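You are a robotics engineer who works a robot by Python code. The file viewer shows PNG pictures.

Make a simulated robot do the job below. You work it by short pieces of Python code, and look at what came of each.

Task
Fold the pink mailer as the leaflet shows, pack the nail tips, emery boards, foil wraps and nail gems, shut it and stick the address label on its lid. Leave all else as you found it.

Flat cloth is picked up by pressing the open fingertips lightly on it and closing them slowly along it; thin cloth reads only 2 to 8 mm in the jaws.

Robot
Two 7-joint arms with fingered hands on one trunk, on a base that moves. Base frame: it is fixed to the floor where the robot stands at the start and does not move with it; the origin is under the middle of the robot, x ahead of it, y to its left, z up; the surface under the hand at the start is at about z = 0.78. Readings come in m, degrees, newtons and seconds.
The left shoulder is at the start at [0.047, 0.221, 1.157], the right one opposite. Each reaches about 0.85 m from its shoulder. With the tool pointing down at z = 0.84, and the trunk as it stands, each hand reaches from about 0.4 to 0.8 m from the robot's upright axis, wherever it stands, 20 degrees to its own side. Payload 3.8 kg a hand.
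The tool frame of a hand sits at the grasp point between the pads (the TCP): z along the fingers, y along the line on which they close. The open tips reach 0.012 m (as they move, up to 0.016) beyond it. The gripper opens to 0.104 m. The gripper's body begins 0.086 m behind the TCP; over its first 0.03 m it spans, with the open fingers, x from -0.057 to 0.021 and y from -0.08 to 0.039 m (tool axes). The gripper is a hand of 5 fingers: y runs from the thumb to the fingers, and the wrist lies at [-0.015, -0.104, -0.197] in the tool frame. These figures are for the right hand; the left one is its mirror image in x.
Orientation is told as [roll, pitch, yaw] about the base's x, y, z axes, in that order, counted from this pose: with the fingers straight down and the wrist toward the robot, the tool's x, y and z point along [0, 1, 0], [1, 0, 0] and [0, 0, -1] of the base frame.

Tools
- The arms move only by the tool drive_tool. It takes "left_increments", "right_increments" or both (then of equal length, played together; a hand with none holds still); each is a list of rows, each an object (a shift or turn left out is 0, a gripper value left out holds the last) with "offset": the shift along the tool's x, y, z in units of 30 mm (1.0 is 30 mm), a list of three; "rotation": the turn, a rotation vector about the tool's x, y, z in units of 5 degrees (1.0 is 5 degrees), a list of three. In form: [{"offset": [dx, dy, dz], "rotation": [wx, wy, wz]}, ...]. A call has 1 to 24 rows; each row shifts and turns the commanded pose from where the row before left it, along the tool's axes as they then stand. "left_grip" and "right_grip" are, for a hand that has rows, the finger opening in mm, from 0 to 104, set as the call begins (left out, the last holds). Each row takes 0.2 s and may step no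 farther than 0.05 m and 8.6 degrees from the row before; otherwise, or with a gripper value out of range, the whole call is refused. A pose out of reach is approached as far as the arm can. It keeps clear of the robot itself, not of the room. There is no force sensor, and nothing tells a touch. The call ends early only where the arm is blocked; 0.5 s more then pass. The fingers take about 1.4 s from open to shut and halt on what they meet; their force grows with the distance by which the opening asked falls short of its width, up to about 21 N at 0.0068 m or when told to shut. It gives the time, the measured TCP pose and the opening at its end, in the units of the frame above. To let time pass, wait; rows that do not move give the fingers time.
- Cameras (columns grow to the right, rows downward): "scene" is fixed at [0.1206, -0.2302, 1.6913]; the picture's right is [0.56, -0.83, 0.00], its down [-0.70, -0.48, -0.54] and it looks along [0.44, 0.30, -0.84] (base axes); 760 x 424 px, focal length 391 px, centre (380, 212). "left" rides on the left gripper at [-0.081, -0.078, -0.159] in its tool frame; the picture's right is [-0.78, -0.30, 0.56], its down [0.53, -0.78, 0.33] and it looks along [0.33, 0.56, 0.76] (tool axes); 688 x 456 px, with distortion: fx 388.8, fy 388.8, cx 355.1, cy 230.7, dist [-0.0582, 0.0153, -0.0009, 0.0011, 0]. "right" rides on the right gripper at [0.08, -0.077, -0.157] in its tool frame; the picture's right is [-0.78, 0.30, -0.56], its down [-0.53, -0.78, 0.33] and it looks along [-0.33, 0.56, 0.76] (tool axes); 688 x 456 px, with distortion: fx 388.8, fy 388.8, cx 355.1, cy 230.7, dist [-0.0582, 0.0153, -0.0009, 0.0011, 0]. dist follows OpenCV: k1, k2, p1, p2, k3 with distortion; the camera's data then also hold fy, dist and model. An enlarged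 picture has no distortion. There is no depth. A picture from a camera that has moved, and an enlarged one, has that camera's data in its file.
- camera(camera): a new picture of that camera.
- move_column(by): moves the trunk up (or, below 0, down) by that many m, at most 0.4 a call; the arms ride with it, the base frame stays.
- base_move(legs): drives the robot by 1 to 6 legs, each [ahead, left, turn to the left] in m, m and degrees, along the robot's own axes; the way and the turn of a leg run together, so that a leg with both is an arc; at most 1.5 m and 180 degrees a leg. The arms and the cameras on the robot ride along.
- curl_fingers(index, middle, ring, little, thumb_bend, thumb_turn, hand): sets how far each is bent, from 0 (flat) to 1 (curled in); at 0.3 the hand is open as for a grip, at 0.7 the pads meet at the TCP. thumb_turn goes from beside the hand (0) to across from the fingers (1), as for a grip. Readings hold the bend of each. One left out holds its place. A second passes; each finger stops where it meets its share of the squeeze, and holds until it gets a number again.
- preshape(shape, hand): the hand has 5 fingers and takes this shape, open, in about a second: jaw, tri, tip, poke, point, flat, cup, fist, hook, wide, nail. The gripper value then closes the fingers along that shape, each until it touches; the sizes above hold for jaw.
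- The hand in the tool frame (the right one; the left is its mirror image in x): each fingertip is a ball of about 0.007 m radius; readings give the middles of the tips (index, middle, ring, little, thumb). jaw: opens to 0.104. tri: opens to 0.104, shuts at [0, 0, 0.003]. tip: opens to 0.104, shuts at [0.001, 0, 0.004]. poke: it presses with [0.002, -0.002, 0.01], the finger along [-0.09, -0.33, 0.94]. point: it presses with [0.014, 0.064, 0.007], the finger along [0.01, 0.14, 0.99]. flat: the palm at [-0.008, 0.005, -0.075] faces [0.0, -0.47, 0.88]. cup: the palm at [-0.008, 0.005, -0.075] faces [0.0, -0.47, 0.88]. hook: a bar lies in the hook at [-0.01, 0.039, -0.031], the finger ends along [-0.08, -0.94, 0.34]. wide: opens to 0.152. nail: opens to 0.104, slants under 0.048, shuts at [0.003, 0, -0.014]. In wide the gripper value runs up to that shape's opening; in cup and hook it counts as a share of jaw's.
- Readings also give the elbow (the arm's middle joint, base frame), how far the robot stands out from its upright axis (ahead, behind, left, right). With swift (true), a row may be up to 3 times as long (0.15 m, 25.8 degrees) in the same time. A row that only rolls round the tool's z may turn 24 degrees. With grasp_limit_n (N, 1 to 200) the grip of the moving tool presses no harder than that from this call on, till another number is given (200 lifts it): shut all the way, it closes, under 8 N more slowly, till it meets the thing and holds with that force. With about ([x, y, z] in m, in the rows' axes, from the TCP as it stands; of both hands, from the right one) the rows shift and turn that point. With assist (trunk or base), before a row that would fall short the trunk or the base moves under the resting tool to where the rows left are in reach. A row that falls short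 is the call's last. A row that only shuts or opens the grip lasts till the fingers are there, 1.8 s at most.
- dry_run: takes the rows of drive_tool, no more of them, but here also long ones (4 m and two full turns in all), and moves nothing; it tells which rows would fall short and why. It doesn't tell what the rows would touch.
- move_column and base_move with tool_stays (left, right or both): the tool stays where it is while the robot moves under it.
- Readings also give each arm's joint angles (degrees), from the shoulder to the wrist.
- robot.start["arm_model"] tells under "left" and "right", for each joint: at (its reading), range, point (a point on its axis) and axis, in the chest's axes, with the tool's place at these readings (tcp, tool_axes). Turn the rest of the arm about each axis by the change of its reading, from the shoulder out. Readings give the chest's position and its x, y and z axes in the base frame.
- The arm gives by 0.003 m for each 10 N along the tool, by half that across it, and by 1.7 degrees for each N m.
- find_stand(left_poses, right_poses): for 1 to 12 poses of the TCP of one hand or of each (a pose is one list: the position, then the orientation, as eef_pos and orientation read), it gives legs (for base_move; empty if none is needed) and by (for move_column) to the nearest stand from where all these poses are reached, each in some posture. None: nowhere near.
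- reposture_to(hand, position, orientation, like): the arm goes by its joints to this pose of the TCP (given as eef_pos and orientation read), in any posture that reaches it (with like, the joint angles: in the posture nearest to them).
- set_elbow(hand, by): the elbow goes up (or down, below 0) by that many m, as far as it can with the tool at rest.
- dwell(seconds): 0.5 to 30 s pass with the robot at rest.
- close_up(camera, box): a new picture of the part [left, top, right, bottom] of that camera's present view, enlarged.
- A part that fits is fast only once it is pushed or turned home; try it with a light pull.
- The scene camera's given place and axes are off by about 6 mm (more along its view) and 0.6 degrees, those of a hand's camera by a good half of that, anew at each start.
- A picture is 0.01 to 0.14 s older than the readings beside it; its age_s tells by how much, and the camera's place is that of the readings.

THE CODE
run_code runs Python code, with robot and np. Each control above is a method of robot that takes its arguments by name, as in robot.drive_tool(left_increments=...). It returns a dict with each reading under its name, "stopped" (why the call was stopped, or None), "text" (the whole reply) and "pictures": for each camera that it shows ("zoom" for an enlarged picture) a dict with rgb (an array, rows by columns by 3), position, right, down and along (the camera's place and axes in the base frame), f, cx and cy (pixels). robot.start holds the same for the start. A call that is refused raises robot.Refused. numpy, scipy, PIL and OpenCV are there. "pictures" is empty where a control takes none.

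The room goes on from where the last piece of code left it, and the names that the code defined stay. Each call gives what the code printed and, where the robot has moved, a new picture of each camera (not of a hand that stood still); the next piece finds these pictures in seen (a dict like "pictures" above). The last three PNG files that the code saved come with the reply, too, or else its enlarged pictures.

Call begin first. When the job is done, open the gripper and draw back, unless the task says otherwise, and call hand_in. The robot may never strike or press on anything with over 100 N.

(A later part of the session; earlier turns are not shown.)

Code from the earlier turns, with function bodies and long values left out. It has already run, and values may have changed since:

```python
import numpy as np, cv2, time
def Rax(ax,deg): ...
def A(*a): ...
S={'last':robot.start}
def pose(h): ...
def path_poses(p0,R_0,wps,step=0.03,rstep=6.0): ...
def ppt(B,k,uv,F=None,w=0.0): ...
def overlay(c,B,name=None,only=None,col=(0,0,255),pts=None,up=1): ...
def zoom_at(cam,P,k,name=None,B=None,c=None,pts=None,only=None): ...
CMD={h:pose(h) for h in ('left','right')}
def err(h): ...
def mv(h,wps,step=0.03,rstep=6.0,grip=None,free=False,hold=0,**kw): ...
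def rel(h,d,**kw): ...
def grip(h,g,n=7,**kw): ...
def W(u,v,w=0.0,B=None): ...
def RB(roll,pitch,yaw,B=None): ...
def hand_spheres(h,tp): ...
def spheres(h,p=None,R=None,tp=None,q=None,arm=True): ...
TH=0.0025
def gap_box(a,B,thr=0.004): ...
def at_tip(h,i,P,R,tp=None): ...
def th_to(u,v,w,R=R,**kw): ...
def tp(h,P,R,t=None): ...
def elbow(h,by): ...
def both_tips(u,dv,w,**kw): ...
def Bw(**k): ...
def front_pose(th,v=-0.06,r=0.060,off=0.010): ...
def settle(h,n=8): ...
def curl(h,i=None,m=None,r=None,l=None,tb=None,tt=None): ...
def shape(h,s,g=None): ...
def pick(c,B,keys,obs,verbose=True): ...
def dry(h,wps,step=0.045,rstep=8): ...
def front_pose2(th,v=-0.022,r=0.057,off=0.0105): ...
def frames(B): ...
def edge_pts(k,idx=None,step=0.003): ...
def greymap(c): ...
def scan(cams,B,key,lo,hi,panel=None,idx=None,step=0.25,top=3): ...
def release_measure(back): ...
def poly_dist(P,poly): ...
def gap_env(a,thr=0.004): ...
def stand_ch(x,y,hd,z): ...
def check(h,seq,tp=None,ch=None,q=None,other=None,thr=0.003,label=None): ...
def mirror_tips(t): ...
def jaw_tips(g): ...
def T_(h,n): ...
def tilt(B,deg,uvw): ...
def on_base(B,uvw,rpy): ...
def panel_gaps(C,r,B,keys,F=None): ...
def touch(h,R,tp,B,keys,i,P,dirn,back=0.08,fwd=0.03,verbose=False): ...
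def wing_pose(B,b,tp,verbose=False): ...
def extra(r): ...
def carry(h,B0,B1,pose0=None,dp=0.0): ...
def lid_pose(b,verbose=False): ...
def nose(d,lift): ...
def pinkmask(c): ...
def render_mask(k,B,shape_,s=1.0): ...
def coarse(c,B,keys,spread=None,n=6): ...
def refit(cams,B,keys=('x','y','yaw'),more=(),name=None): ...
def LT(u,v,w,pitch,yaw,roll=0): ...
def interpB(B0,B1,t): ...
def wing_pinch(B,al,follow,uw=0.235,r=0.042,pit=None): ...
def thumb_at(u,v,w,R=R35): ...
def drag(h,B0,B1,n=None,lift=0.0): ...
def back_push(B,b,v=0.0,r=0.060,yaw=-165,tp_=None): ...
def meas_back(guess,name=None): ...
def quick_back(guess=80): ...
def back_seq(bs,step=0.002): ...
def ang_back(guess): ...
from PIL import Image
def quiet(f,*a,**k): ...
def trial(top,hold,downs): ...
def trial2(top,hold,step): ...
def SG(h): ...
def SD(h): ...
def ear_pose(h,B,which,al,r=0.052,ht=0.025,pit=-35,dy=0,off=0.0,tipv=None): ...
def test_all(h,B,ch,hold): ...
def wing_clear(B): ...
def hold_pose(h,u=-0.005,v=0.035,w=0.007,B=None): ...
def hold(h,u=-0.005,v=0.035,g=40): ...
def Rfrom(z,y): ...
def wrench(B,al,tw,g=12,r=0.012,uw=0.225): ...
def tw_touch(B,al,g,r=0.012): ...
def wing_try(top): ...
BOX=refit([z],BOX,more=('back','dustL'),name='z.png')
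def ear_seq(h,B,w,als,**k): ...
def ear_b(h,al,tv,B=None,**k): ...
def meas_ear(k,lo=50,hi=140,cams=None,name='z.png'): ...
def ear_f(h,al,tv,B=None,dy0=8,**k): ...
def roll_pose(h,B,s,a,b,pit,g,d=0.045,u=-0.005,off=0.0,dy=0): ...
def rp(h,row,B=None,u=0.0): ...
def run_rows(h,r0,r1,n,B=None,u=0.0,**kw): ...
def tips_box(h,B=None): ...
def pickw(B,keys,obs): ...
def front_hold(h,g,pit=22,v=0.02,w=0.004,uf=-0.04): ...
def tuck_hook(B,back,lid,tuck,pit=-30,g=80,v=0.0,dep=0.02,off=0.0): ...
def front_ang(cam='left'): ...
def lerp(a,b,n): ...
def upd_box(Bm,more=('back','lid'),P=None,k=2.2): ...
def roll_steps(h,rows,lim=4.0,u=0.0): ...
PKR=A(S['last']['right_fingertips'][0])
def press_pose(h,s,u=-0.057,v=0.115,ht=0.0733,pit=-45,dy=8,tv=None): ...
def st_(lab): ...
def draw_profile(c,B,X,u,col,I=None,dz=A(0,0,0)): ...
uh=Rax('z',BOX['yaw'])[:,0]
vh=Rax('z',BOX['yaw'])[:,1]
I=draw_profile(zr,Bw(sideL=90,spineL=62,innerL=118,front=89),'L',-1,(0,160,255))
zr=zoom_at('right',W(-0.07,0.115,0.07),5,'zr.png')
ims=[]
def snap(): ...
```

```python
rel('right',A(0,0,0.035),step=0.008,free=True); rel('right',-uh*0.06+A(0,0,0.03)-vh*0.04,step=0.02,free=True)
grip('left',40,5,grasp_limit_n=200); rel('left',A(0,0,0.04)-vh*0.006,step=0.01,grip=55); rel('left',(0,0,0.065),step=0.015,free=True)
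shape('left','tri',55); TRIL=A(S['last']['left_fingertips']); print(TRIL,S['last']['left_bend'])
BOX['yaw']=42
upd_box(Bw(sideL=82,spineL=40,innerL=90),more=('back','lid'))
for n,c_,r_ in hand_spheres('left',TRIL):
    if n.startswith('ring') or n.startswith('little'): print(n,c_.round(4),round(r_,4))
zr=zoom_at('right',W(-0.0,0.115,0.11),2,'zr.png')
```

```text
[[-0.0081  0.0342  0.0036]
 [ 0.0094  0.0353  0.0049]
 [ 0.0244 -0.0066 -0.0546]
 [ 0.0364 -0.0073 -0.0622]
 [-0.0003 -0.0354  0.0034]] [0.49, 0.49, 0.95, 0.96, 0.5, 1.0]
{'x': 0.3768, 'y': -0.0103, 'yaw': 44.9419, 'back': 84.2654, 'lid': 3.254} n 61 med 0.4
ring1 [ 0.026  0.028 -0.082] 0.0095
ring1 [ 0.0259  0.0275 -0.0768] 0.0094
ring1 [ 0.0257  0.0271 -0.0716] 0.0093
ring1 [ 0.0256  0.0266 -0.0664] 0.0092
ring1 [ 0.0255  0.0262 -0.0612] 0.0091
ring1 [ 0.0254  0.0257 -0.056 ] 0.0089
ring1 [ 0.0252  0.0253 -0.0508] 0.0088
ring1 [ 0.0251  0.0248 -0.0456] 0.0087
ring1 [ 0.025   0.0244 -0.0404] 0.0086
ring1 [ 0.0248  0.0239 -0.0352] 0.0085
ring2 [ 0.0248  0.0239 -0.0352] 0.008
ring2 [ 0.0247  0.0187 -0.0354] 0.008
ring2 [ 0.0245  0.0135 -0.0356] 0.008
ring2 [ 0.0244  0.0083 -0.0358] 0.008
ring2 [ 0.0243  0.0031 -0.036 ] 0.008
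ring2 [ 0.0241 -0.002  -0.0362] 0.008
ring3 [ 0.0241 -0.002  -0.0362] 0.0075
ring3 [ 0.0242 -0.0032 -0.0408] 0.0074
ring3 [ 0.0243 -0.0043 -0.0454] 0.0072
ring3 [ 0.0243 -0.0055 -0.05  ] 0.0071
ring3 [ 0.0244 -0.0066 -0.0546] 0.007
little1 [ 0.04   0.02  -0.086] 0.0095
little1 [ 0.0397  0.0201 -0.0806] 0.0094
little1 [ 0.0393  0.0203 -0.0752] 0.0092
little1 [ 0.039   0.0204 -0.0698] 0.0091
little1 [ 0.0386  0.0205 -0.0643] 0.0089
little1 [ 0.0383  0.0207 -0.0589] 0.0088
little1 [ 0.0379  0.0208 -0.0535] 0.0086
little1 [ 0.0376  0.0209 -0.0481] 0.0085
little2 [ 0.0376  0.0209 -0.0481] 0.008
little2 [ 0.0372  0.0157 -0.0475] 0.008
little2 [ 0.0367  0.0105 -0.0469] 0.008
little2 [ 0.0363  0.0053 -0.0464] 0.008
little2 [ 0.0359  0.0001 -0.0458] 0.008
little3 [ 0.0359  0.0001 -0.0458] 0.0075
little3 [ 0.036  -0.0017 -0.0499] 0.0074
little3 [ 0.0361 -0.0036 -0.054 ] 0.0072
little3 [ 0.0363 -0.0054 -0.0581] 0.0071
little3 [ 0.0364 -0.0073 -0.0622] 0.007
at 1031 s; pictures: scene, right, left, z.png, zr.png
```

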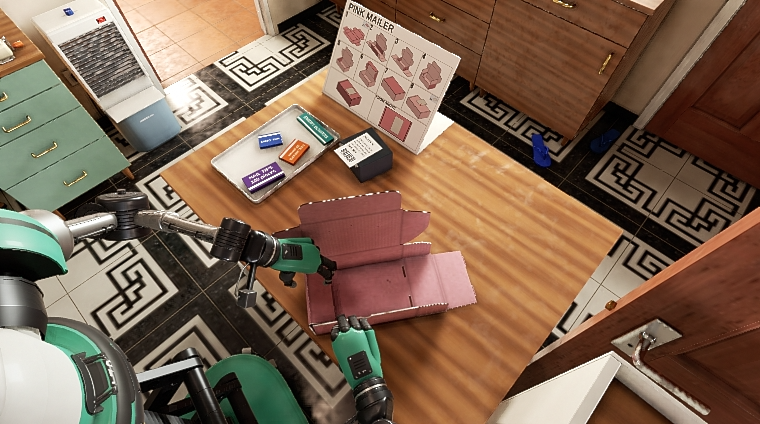

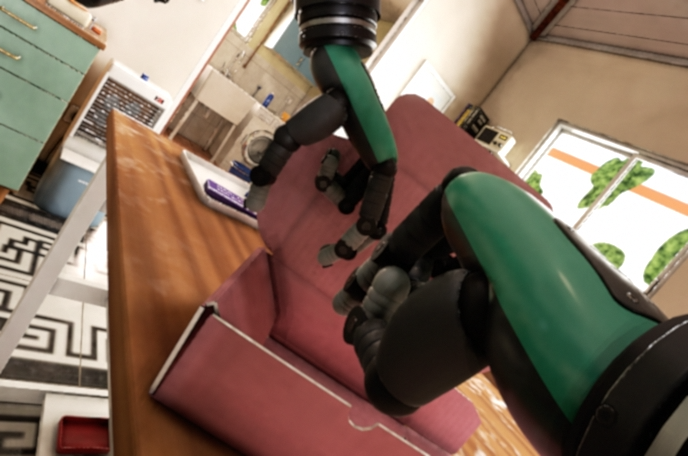

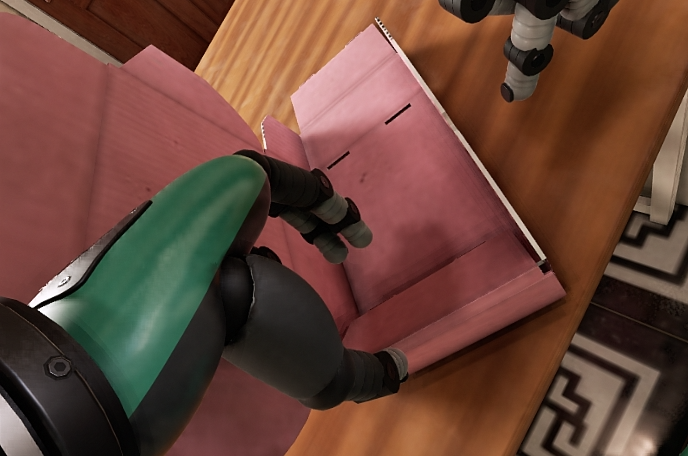

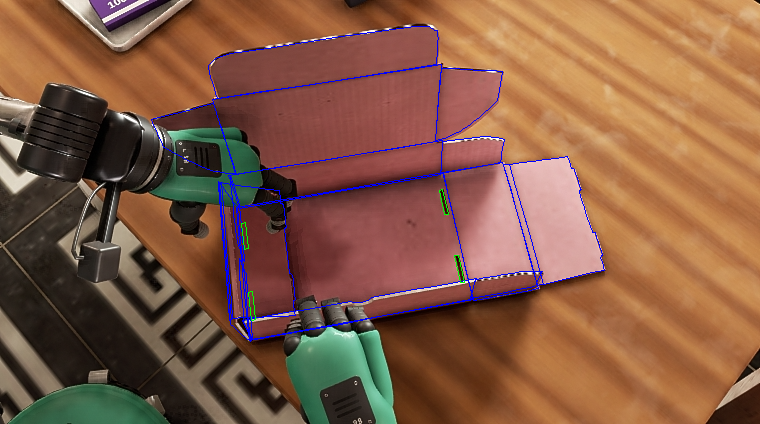

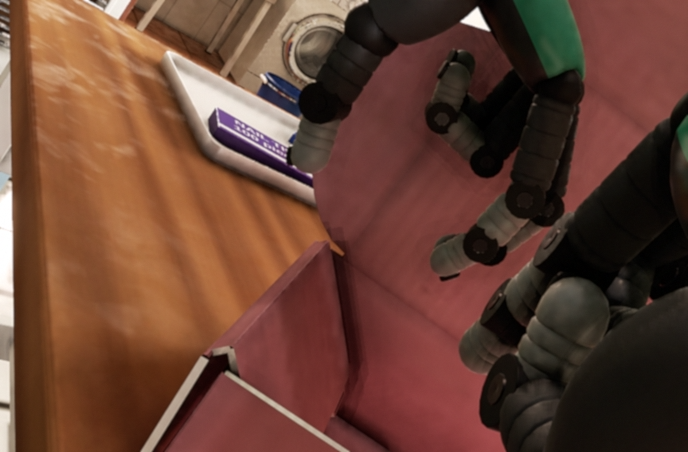

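```python
uh=Rax('z',BOX['yaw'])[:,0]; vh=Rax('z',BOX['yaw'])[:,1]
def tri_tips(h,g):
    t=TRIL.copy(); d=(g-55)/2000; t[0,1]+=d; t[1,1]+=d; t[4,1]-=d
    return t if h=='left' else mirror_tips(t)
def tri_pose(h,g,ht,vth=0.1283,u=0.0,pit=0):
    """thumb tip at the outer wall, at height ht"""
    return at_tip(h,4,W(u,SG(h)*vth,ht),RB(0,pit,-90*SG(h)),tri_tips(h,g)[4])
Bs=Bw(sideL=82,spineL=40,innerL=90)
for g,ht,vth in ((66,0.062,0.146),(58,0.054,0.137),(48,0.05,0.1285)):
    tg=tri_pose('left',g,ht,vth); print(g,gap_box(spheres('left',*tg,tp=tri_tips('left',g),arm=False),Bs if g>50 else Bw(sideL=90,spineL=42,innerL=92),0.012))
mv('left',tri_pose('left',66,0.062,0.146),step=0.012,grip=66,free=True)
mv('left',tri_pose('left',58,0.054,0.137),step=0.004,grip=58); mv('left',tri_pose('left',50,0.051,0.1295),step=0.004,grip=50,hold=1); print(err('left')[0].round(1),tips_box('left')[[1,4]])
zr=zoom_at('right',W(-0.03,0.11,0.06),3,'zr.png')
def tuck_poke(B,back,lid,tuck,pit=-15,v=0.0,dep=0.02,off=0.0,h='right',tv=None,dy=0):
    B2=dict(B,back=back,lid=lid,tuck=tuck); P=ppt(B2,'tuck',[(0.362-dep,v)],w=-TH-0.007-off)[0]
    return at_tip(h,0,P,RB(0,pit,dy,B),PKR if tv is None else tv),B2
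tg,Bt=tuck_poke(BOX,BOX['back'],BOX['lid'],0,off=0.012,v=-0.01)
w0=(W(-0.06,0.0,0.25),RB(0,-40,10)); w1=(tg[0]-uh*0.09+A(0,0,0.04),RB(0,-25,6)); w2=(tg[0]+A(0,0,0.04),tg[1])
check('right',[(str(i),p,Bt) for i,p in enumerate(path_poses(*CMD['right'],[w0,w1,w2,tg],0.06,20))],T_('right','poke'),None,None,spheres('left'),0.01); dry('right',[w0,w1,w2,tg])
```

```text
66 ['sideL:thumb3(out) 8', 'spineL:thumb3(out) 8', 'innerL:middle3(out) 11']
58 ['sideL:thumb3(out) 0', 'spineL:thumb2(out) 3', 'innerL:middle3(out) 5']
48 ['fearL:thumb3(out) 4', 'bearL:thumb3(out) 7', 'sideL:thumb3(out) -1', 'spineL:thumb2(out) 6', 'innerL:middle3(out) 7']
[-0.3 -0.5 -1.1] [[ 0.0087  0.0653  0.0504]
 [-0.0002  0.1275  0.0502]]
0 [ 16.  37. -17. 107. 107. -57. -66.]  elb [-0.15 -0.24  0.97] (0.079, 'index3', 'palm') [] []
1 [ 25.  36. -20. 105. 104. -57. -57.]  elb [-0.11 -0.25  0.98] (0.092, 'index3', 'palm') [] []
2 [ 35.  35. -22. 102. 101. -59. -51.]  elb [-0.08 -0.25  1.  ] (0.119, 'index3', 'palm') [] []
3 [ 47.  31. -30.  99.  90. -62. -37.]  elb [-0.03 -0.25  1.03] (0.137, 'index3', 'palm') [] []
4 [ 60.  24. -37.  92.  82. -67. -27.]  elb [ 0.03 -0.24  1.06] (0.154, 'thumb2', 'drum') [] []
5 [ 67.  17. -42.  84.  74. -67. -21.]  elb [ 0.06 -0.21  1.09] (0.15, 'thumb1', 'drum') [] []
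6 [ 74.   9. -47.  73.  69. -68. -17.]  elb [ 0.09 -0.17  1.11] (0.152, 'thumb1', 'drum') [] []
7 [ 70.  10. -48.  74.  68. -65. -18.]  elb [ 0.08 -0.17  1.09] (0.138, 'thumb1', 'drum') [] ['tuck:thumb2(in) -5']
right 10 every row is in reach
at 1035 s; pictures: scene, left, zr.png
```

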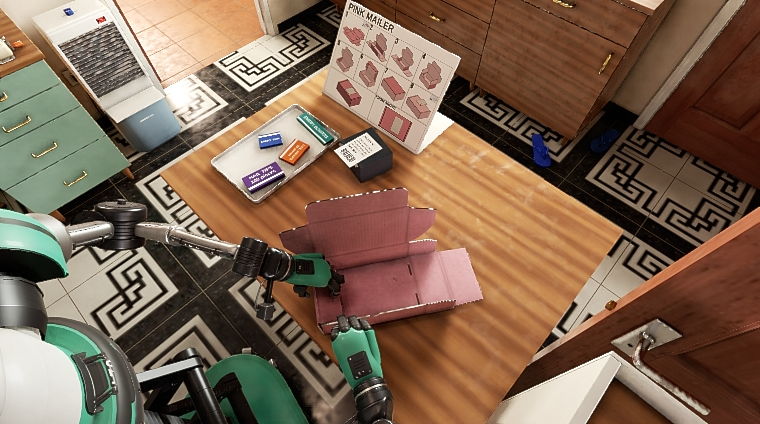

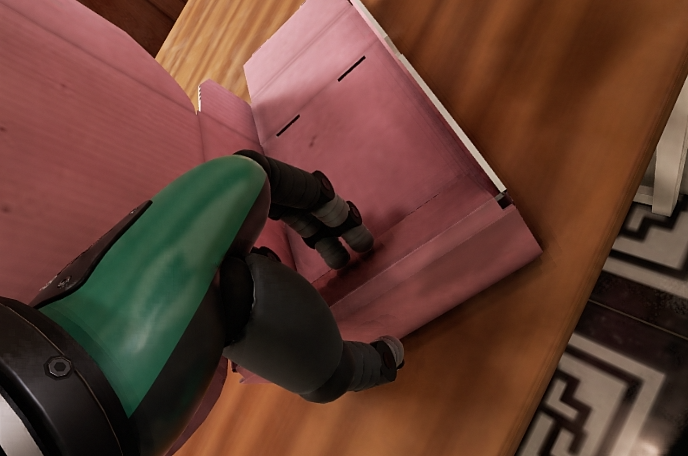

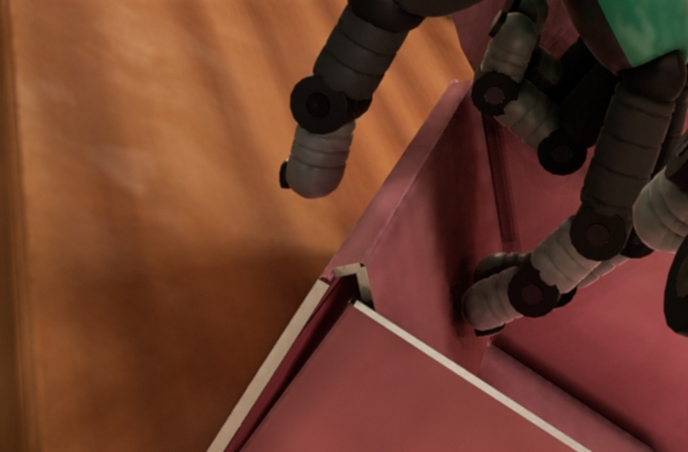

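```python
upd_box(Bw(sideL=84,spineL=40,innerL=92),more=('back','lid')); print(tips_box('left')[[1,4]])
uh=Rax('z',BOX['yaw'])[:,0]; vh=Rax('z',BOX['yaw'])[:,1]
for g,vth in ((42,0.133),(34,0.130),(26,0.1285),(18,0.1283)):
    mv('left',tri_pose('left',g,0.049,vth),step=0.003,grip=g,hold=1); print(g,err('left')[0].round(1),S['last']['left_opening'],tips_box('left')[[1,4],1:].tolist())
zr=zoom_at('right',W(-0.03,0.11,0.06),3,'zr.png')
upd_box(Bw(sideL=90,spineL=50,innerL=115),more=('back','lid')); print(tips_box('left')[[1,4]])
```

```text
{'x': 0.3897, 'y': -0.0227, 'yaw': 46.2094, 'back': 84.0235, 'lid': 2.2663} n 63 med 0.24
[[0.0102 0.083  0.0504]
 [0.0027 0.1453 0.0502]]
42 [-0.  -1.9 -0.2] 0.0424 [[0.075, 0.0482], [0.1332, 0.049]]
34 [ 0.4 -0.9 -0.8] 0.0269 [[0.0849, 0.0485], [0.12, 0.0503]]
26 [-0.  -0.7 -1.2] 0.0264 [[0.0878, 0.0481], [0.1239, 0.049]]
18 [-0.4 -0.2 -1.1] 0.0154 [[0.098, 0.0482], [0.118, 0.0505]]
{'x': 0.3961, 'y': -0.0278, 'yaw': 47.2317, 'back': 83.8415, 'lid': 2.6942} n 71 med 0.27
[[0.01   0.106  0.0482]
 [0.0008 0.1262 0.0505]]
at 1039 s; pictures: scene, left, zr.png, z.png
```

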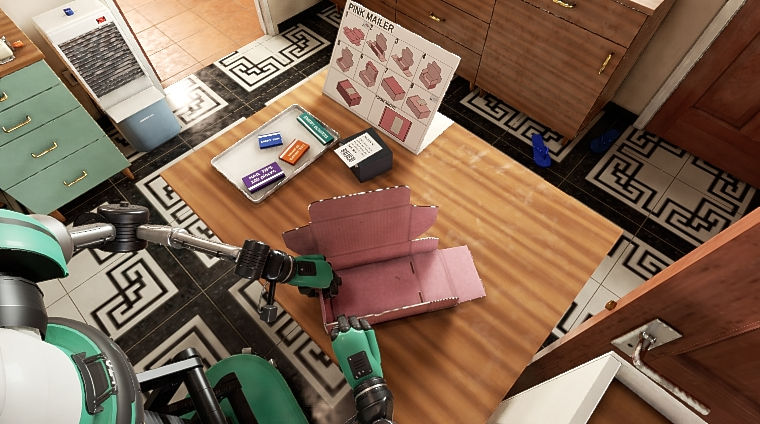

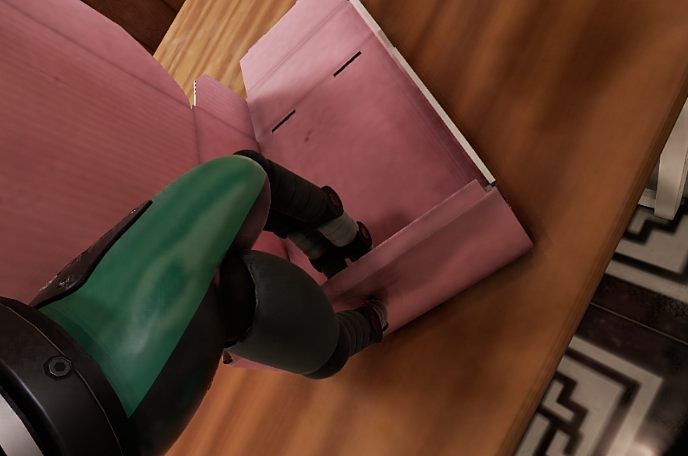

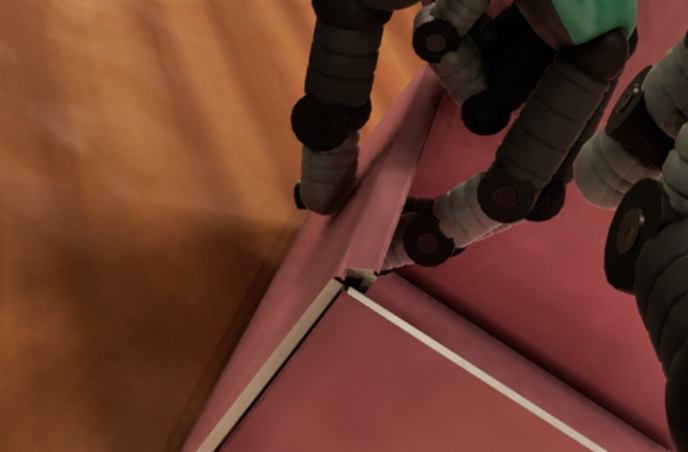

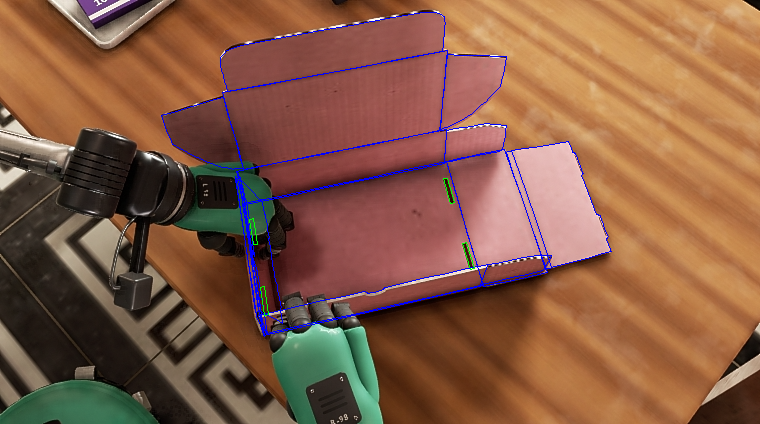

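```python
uh=Rax('z',BOX['yaw'])[:,0]; vh=Rax('z',BOX['yaw'])[:,1]
ims=[]
def snap(h='right',s=1):
    zr=zoom_at(h,W(-0.075,s*0.115,0.068),8); ims.append(zr['rgb'][60:400,170:520])
def tcp_box(h): Rb,t=frames(BOX)['base']; return ((pose(h)[0]-t)@Rb).round(4)
def wall_pose(h,ht,v=0.1165,u=0.0,pit=0): return (W(u,SG(h)*v,ht),RB(0,pit,-90*SG(h)))
mv('left',wall_pose('left',0.053,0.1185),step=0.002,grip=17,hold=3); print(S['last']['left_opening'],tips_box('left')[[1,4],1:].tolist()); snap()
for ht in (0.048,0.044,0.040,0.036):
    mv('left',wall_pose('left',ht,0.1185),step=0.002,hold=1); print(ht,err('left')[0].round(1),tcp_box('left'),S['last']['left_opening'],S['last']['left_bend'])
    if ht<0.046: snap()
    if err('left')[0][2]>7.5: break
Image.fromarray(np.hstack(ims)).save('zr.png'); zr=zoom_at('right',W(-0.03,0.11,0.06),3,'zr1.png')
```

```text
0.0165 [[0.1023, 0.0499], [0.1322, 0.052]]
0.048 [-0.2 -1.   1.3] [-0.0009  0.118   0.0493] 0.0182 [0.64, 0.65, 1.0, 1.0, 0.65, 1.0]
0.044 [-0.4 -1.9 -0.9] [-0.0017  0.1175  0.0431] 0.0182 [0.62, 0.63, 0.96, 0.97, 0.64, 1.0]
0.04 [ 0.4 -1.6  1.6] [-0.0009  0.1172  0.0416] 0.0177 [0.63, 0.63, 0.99, 1.0, 0.64, 1.0]
0.036 [ 0.9 -1.4  5.2] [-0.0004  0.1169  0.0412] 0.0177 [0.63, 0.64, 0.99, 0.99, 0.64, 1.0]
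at 1045 s; pictures: scene, left, zr.png, zr1.png
```

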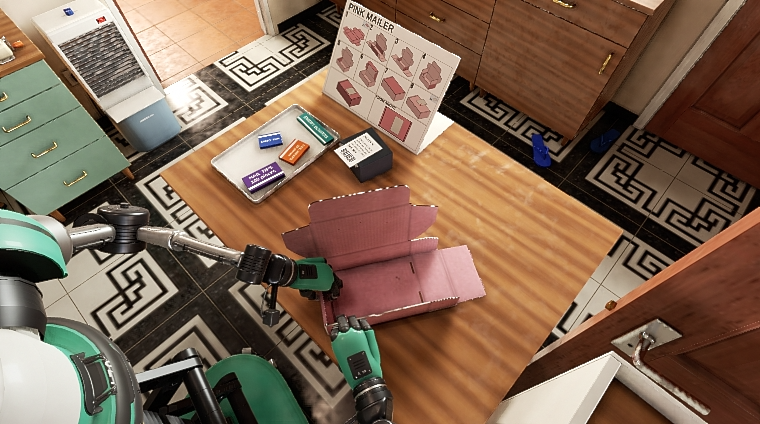

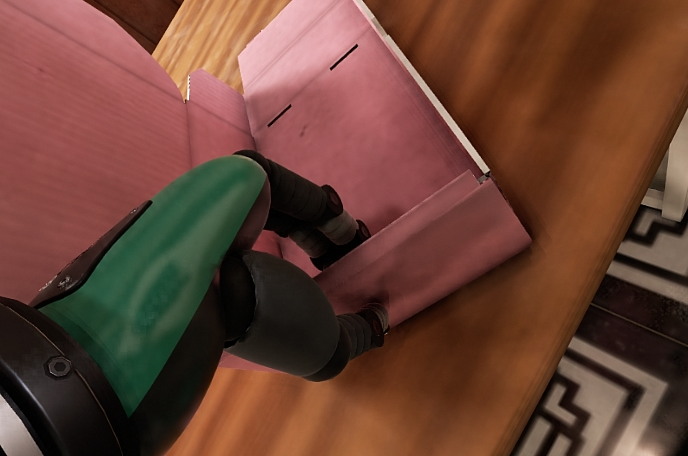

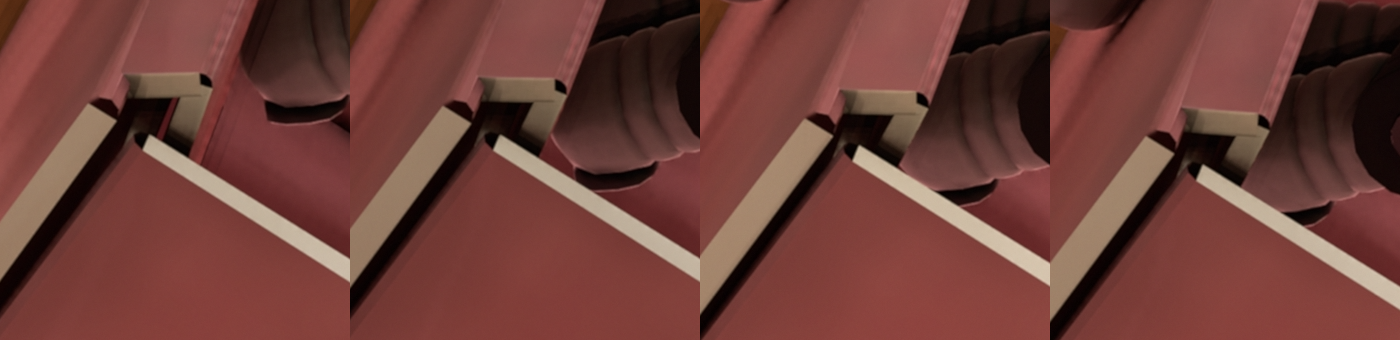

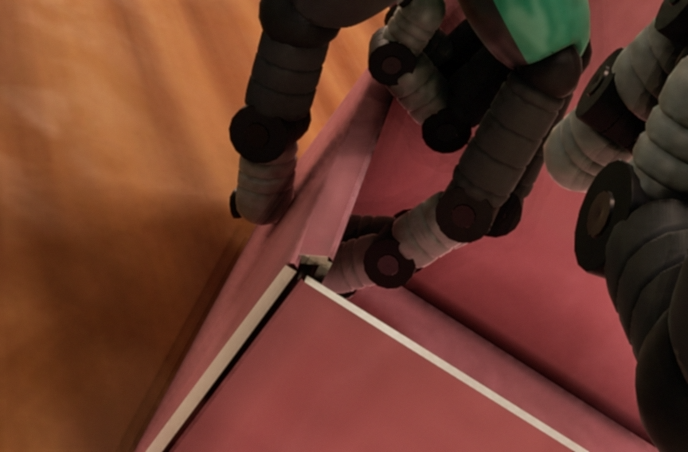

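```python
mv('left',wall_pose('left',0.050,0.1185),step=0.003,grip=22,hold=2)
VIEWR=CMD['right']
tg,Bt=tuck_hook(BOX,BOX['back'],BOX['lid'],0,pit=-15,v=0.0,dep=0.022,off=0.018)
w0=(W(-0.07,0.0,0.25),RB(0,-40,10)); w1=(tg[0]-uh*0.10+A(0,0,0.045),RB(0,-22,6)); w2=(tg[0]+A(0,0,0.045),tg[1])
mv('right',w0,free=True); shape('right','jaw',80); mv('right',[w1,w2],free=True); mv('right',tg,step=0.015,free=True); print(S['last']['right_elbow'])
for a in ((84,3,1),(87,6,2),(89,9,3)):
    mv('right',tuck_hook(BOX,*a,pit=-15,dep=0.022)[0],step=0.006); b=quiet(ang_back,87); print(a,b)
    if b>89.6: break
upd_box(Bw(sideL=90,spineL=55,innerL=110,back=b,lid=a[1],tuck=a[2]))
```

```text
[0.0626, -0.2043, 1.0814]
(84, 3, 1) 88.25
(87, 6, 2) 91.75
{'x': 0.3936, 'y': -0.0264, 'yaw': 47.49, 'back': 89.2132, 'lid': 4.5862} n 54 med 0.24
at 1057 s; pictures: scene, right, left, z.png
```

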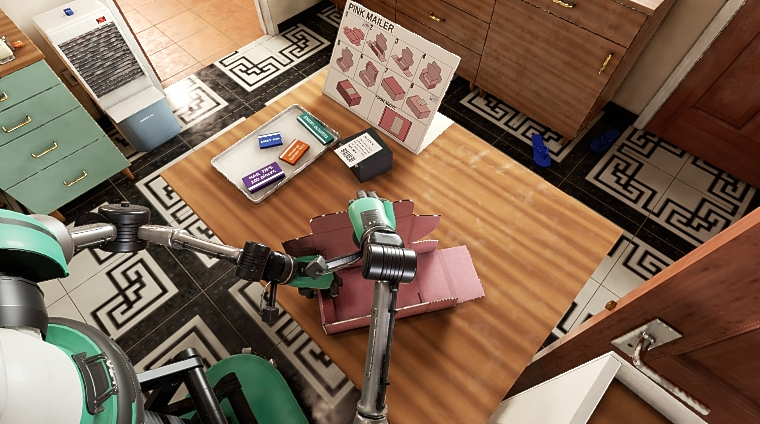

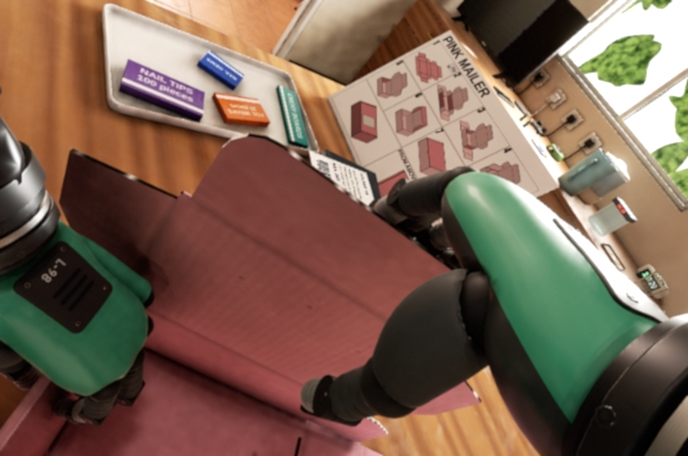

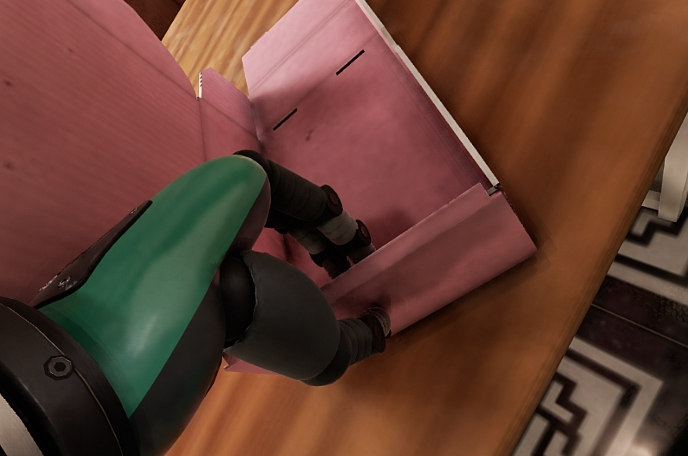

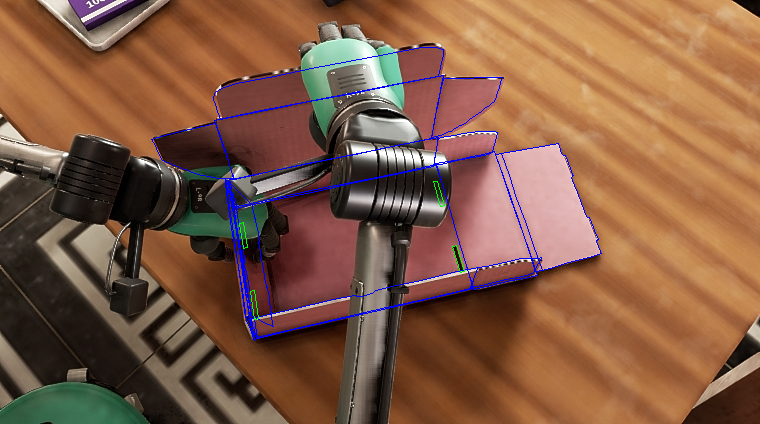

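```python
uh=Rax('z',BOX['yaw'])[:,0]; vh=Rax('z',BOX['yaw'])[:,1]
print(tips_box('left')[[1,4],1:].tolist())
mv('left',wall_pose('left',0.050,0.1165),step=0.002,grip=17,hold=2)
ims=[]
for ht in (0.044,0.040,0.036,0.033,0.030):
    mv('left',wall_pose('left',ht,0.1165),step=0.002,hold=1); print(ht,err('left')[0].round(1),tcp_box('left'),S['last']['left_opening'],S['last']['left_bend'],tips_box('left')[[1,4],1].tolist())
    if ht in (0.044,0.036,0.033,0.030): snap('left')
    if err('left')[0][2]>10: break
Image.fromarray(np.hstack(ims)).save('zr.png')
```

```text
[[0.0993, 0.0447], [0.1319, 0.0461]]
0.044 [-0.2 -0.5  0.8] [-0.0005  0.1163  0.0448] 0.0144 [0.65, 0.65, 0.98, 0.99, 0.65, 1.0] [0.102, 0.1287]
0.04 [ 0.5 -0.7  3.1] [-0.0001  0.1157  0.0431] 0.0163 [0.64, 0.64, 0.97, 0.98, 0.64, 1.0] [0.1006, 0.1298]
0.036 [ 0.8 -1.9  5.4] [-0.0008  0.1146  0.0414] 0.0169 [0.65, 0.65, 0.98, 0.98, 0.64, 1.0] [0.1001, 0.1283]
0.033 [ 2.4 -2.3  8. ] [-0.      0.1132  0.041 ] 0.0158 [0.63, 0.64, 0.98, 0.97, 0.65, 1.0] [0.0973, 0.1284]
0.03 [ 0.1 -1.6  9.4] [-0.0011  0.1154  0.0394] 0.0158 [0.63, 0.64, 0.98, 0.97, 0.65, 1.0] [0.0995, 0.131]
at 1064 s; pictures: scene, left, zr.png
```

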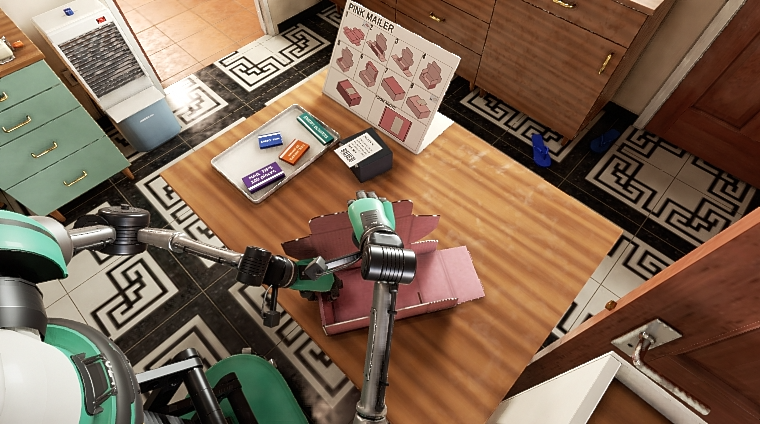

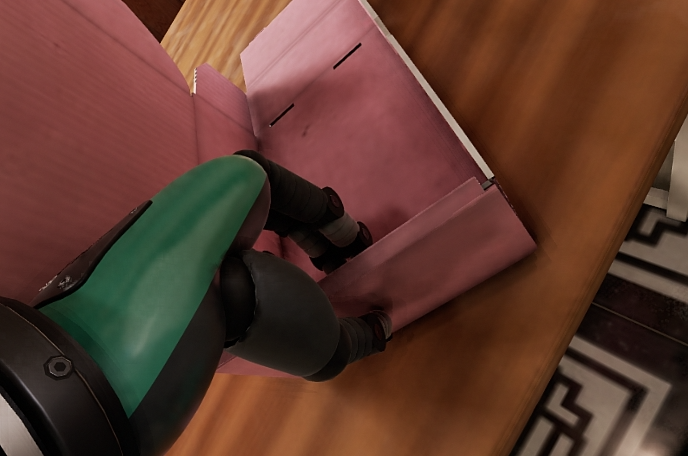

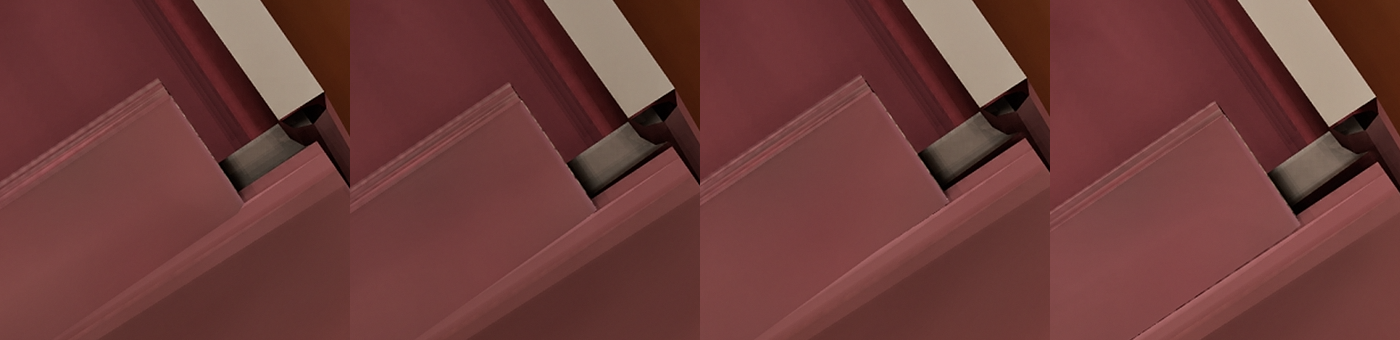

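```python
ims=[]
def lg(lab): print(lab,err('left')[0].round(1),tcp_box('left'),S['last']['left_opening'],tips_box('left')[[1,4],1].tolist())
for i in range(3):
    grip('left',0,3,grasp_limit_n=7.5); lg('close7')
snap('left')
grip('left',0,4,grasp_limit_n=15); lg('close15'); snap('left')
mv('left',wall_pose('left',0.036,0.1165),step=0.002,hold=1); lg('ease'); snap('left')
mv('left',wall_pose('left',0.028,0.1165),step=0.002,hold=1); lg('press'); snap('left')
Image.fromarray(np.hstack(ims)).save('zr.png')
```

```text
close7 [ 0.2 -1.5  6.2] [-0.0009  0.1154  0.0362] 0.0129 [0.1031, 0.1296]
close7 [ 0.  -1.4  6. ] [-0.001   0.1156  0.036 ] 0.0125 [0.1035, 0.1298]
close7 [ 0.  -1.4  5.9] [-0.001   0.1156  0.0359] 0.0125 [0.1035, 0.1298]
close15 [-0.2 -1.2  6.1] [-0.001   0.1158  0.0361] 0.0118 [0.105, 0.1298]
ease [ 0.1 -1.4  1.7] [-0.0009  0.1155  0.0377] 0.0111 [0.1044, 0.1276]
press [-0.3 -1.9  8.7] [-0.0016  0.1154  0.0367] 0.0104 [0.1059, 0.1282]
at 1071 s; pictures: scene, left, zr.png
```

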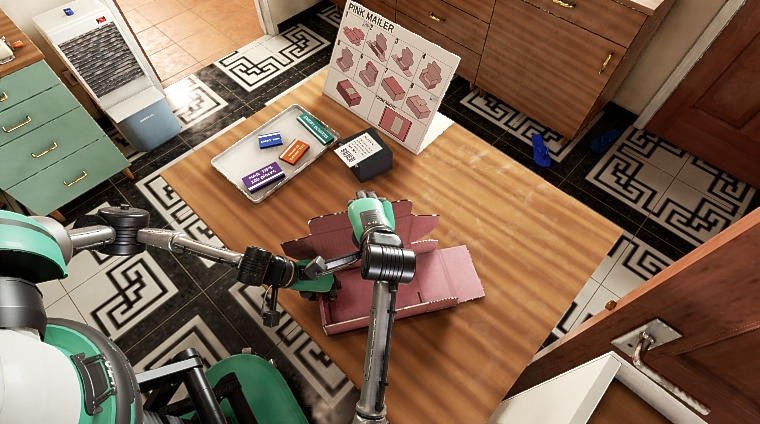

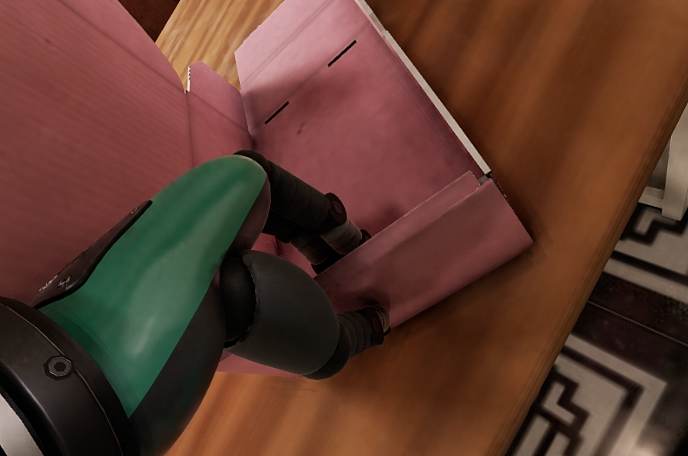

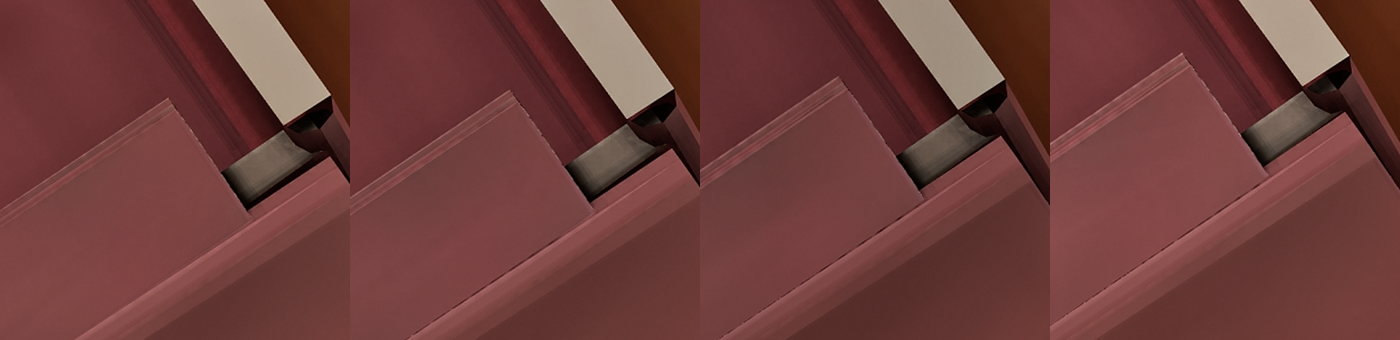

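```python
grip('left',30,5,grasp_limit_n=200); lg('open')
mv('left',wall_pose('left',0.05,0.1165),step=0.003,hold=1); lg('up')
mv('left',wall_pose('left',0.115,0.1165),step=0.012,free=True)
mv('right',tuck_hook(BOX,84,0,0,pit=-15,dep=0.022,off=0.01)[0],step=0.008); rel('right',(0,0,0.045),step=0.015,free=True)
mv('right',[(CMD['right'][0]-uh*0.13,RB(0,-22,6)),(W(-0.09,0.0,0.25),RB(0,-40,10))],free=True); mv('right',(W(-0.13,0.03,0.15),RB(0,-42,10)),free=True); print(S['last']['right_elbow'])
BOX.update(sideL=90,spineL=90,innerL=90)
upd_box(dict(BOX,lid=2,tuck=0))
zr=zoom_at('right',W(-0.03,0.11,0.05),3,'zr.png'); zr2=zoom_at('right',W(-0.075,0.115,0.068),8,'zr2.png')
```

```text
open [-0.6 -1.3 14.4] [-0.0013  0.1161  0.0424] 0.029 [0.0938, 0.1385]
up [-0.8  0.2  0.1] [-0.0003  0.1172  0.0501] 0.029 [0.095, 0.1397]
[-0.1457, -0.2495, 0.9783]
{'x': 0.3927, 'y': -0.0264, 'yaw': 47.6119, 'back': 89.0468, 'lid': 4.0122} n 58 med 0.51
at 1083 s; pictures: scene, right, left, z.png, zr.png, zr2.png
```

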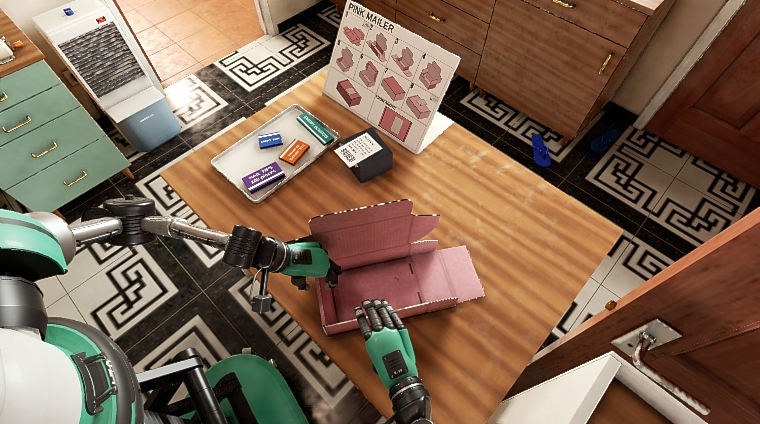

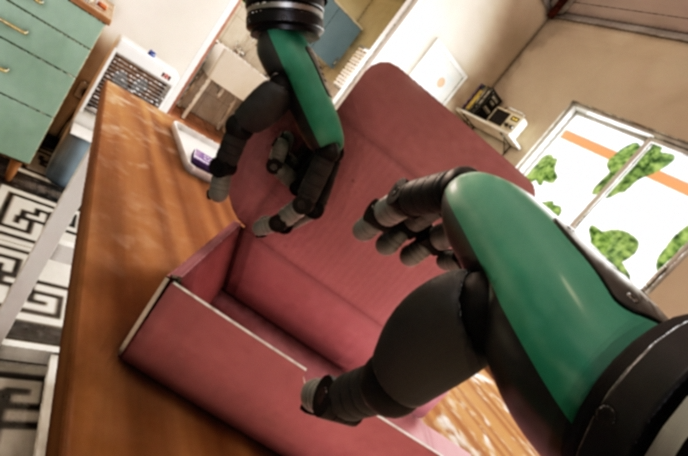

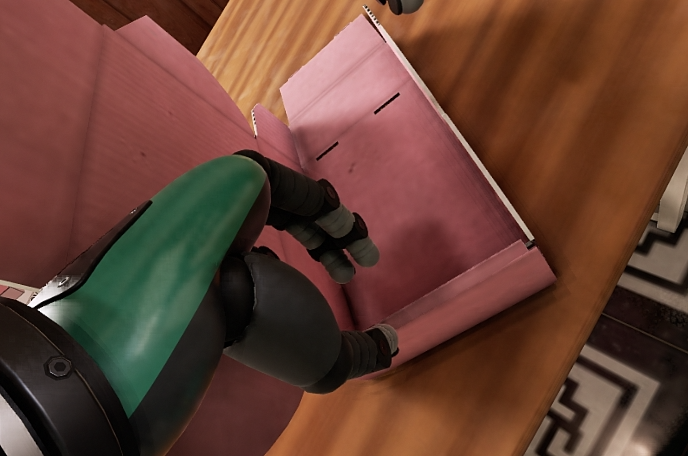

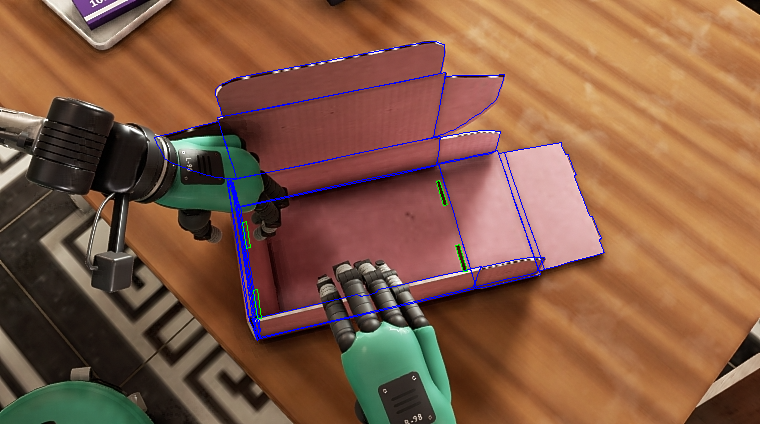

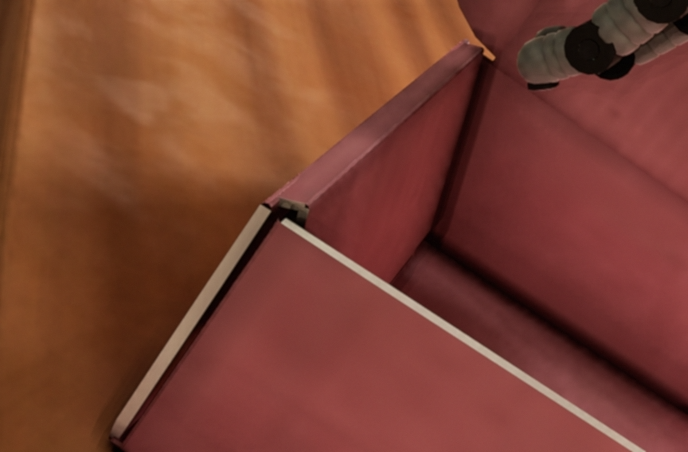

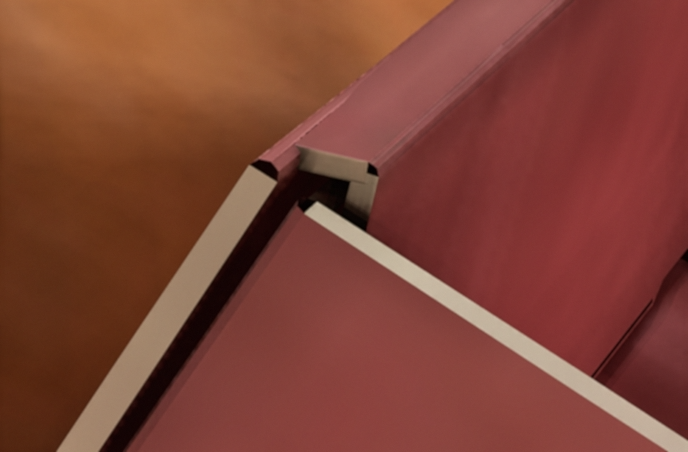

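```python
uh=Rax('z',BOX['yaw'])[:,0]; vh=Rax('z',BOX['yaw'])[:,1]
ims=[]
def snap2(h='right',s=1):
    zr=zoom_at(h,W(-0.045,s*0.112,0.055),5); ims.append(zr['rgb'][40:420,120:680])
mv('left',wall_pose('left',0.075,0.112),step=0.012,grip=40); mv('left',wall_pose('left',0.048,0.112),step=0.006,free=True)
grip('left',0,4,grasp_limit_n=7.5)
mv('left',wall_pose('left',0.048,0.1165),step=0.001,hold=6); lg('pinch'); snap2()
grip('left',0,6); lg('pinch'); snap2()
Image.fromarray(np.hstack(ims)).save('zr.png')
```

```text
pinch [ 0.9 -0.3 -1.5] [0.0004 0.1157 0.0465] 0.0109 [0.1057, 0.1292]
pinch [ 0.9 -0.4 -1.5] [0.0003 0.1156 0.0465] 0.0109 [0.1057, 0.1291]
at 1092 s; pictures: scene, left, zr.png
```

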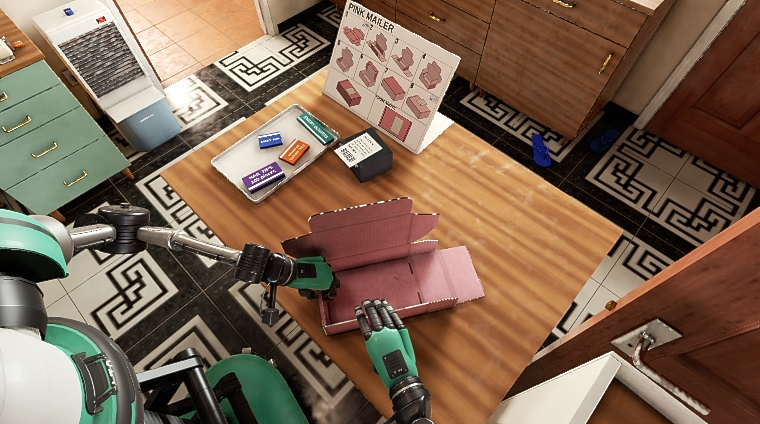

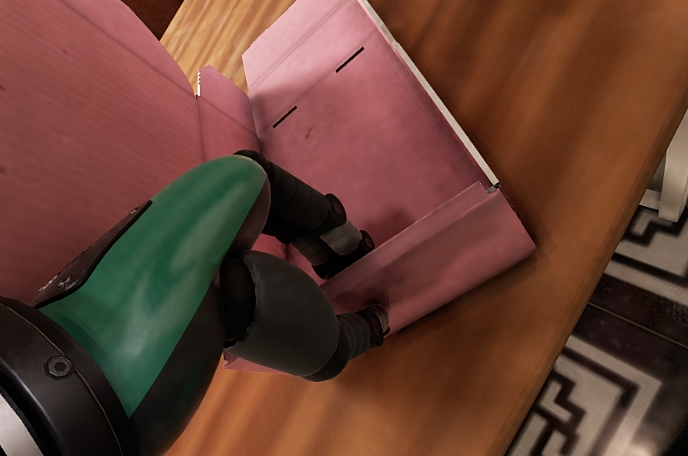

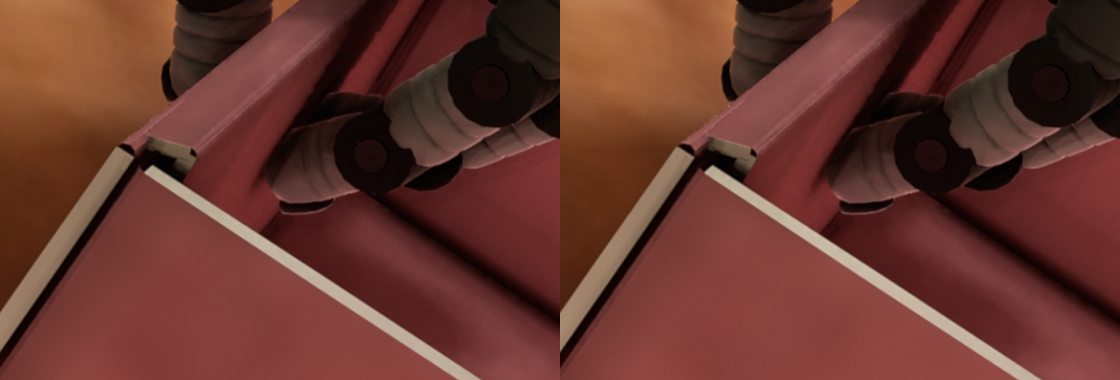

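```python
w1=(W(-0.06,-0.03,0.16),RB(0,-20,5)); w2=(W(-0.0,-0.04,0.115),RB(0,0,0)); w3=(W(0.005,-0.035,0.03),RB(0,0,0))
check('right',[(str(i),p,BOX) for i,p in enumerate(path_poses(*CMD['right'],[w1,w2,w3],0.06,20))],T_('right',30),None,None,spheres('left'),0.01)
mv('right',[w1,w2],grip=30,grasp_limit_n=200,free=True); mv('right',w3,step=0.02,free=True)
zr=zoom_at('right',W(-0.0,0.112,0.005),2.6,'zr.png'); zr2=zoom_at('right',W(-0.04,0.112,0.0),7,'zr2.png'); overlay(zr2,BOX,'zr3.png',only=['base','innerL']); print(S['last']['left_opening'])
```

```text
0 [ 32.  36. -24.  94.  99. -63. -60.]  elb [-0.09 -0.26  1.  ] (0.092, 'index3', 'index1') [] []
1 [ 45.  31. -33.  87.  86. -66. -49.]  elb [-0.03 -0.25  1.02] (0.1, 'index3', 'index1') [] []
2 [ 52.  26. -40.  80.  76. -68. -40.]  elb [ 0.   -0.23  1.03] (0.095, 'index3', 'index1') [] []
3 [ 59.  18. -47.  70.  67. -70. -34.]  elb [ 0.04 -0.2   1.05] (0.097, 'thumb1', 'index1') [] []
4 [ 56.  16. -48.  67.  66. -66. -37.]  elb [ 0.04 -0.19  1.04] (0.088, 'thumb1', 'index1') [] []
5 [ 54.  14. -49.  62.  66. -62. -41.]  elb [ 0.04 -0.18  1.03] (0.071, 'cam', 'palm') [] []
0.0108
at 1095 s; pictures: scene, right, zr.png, zr2.png, zr3.png
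```

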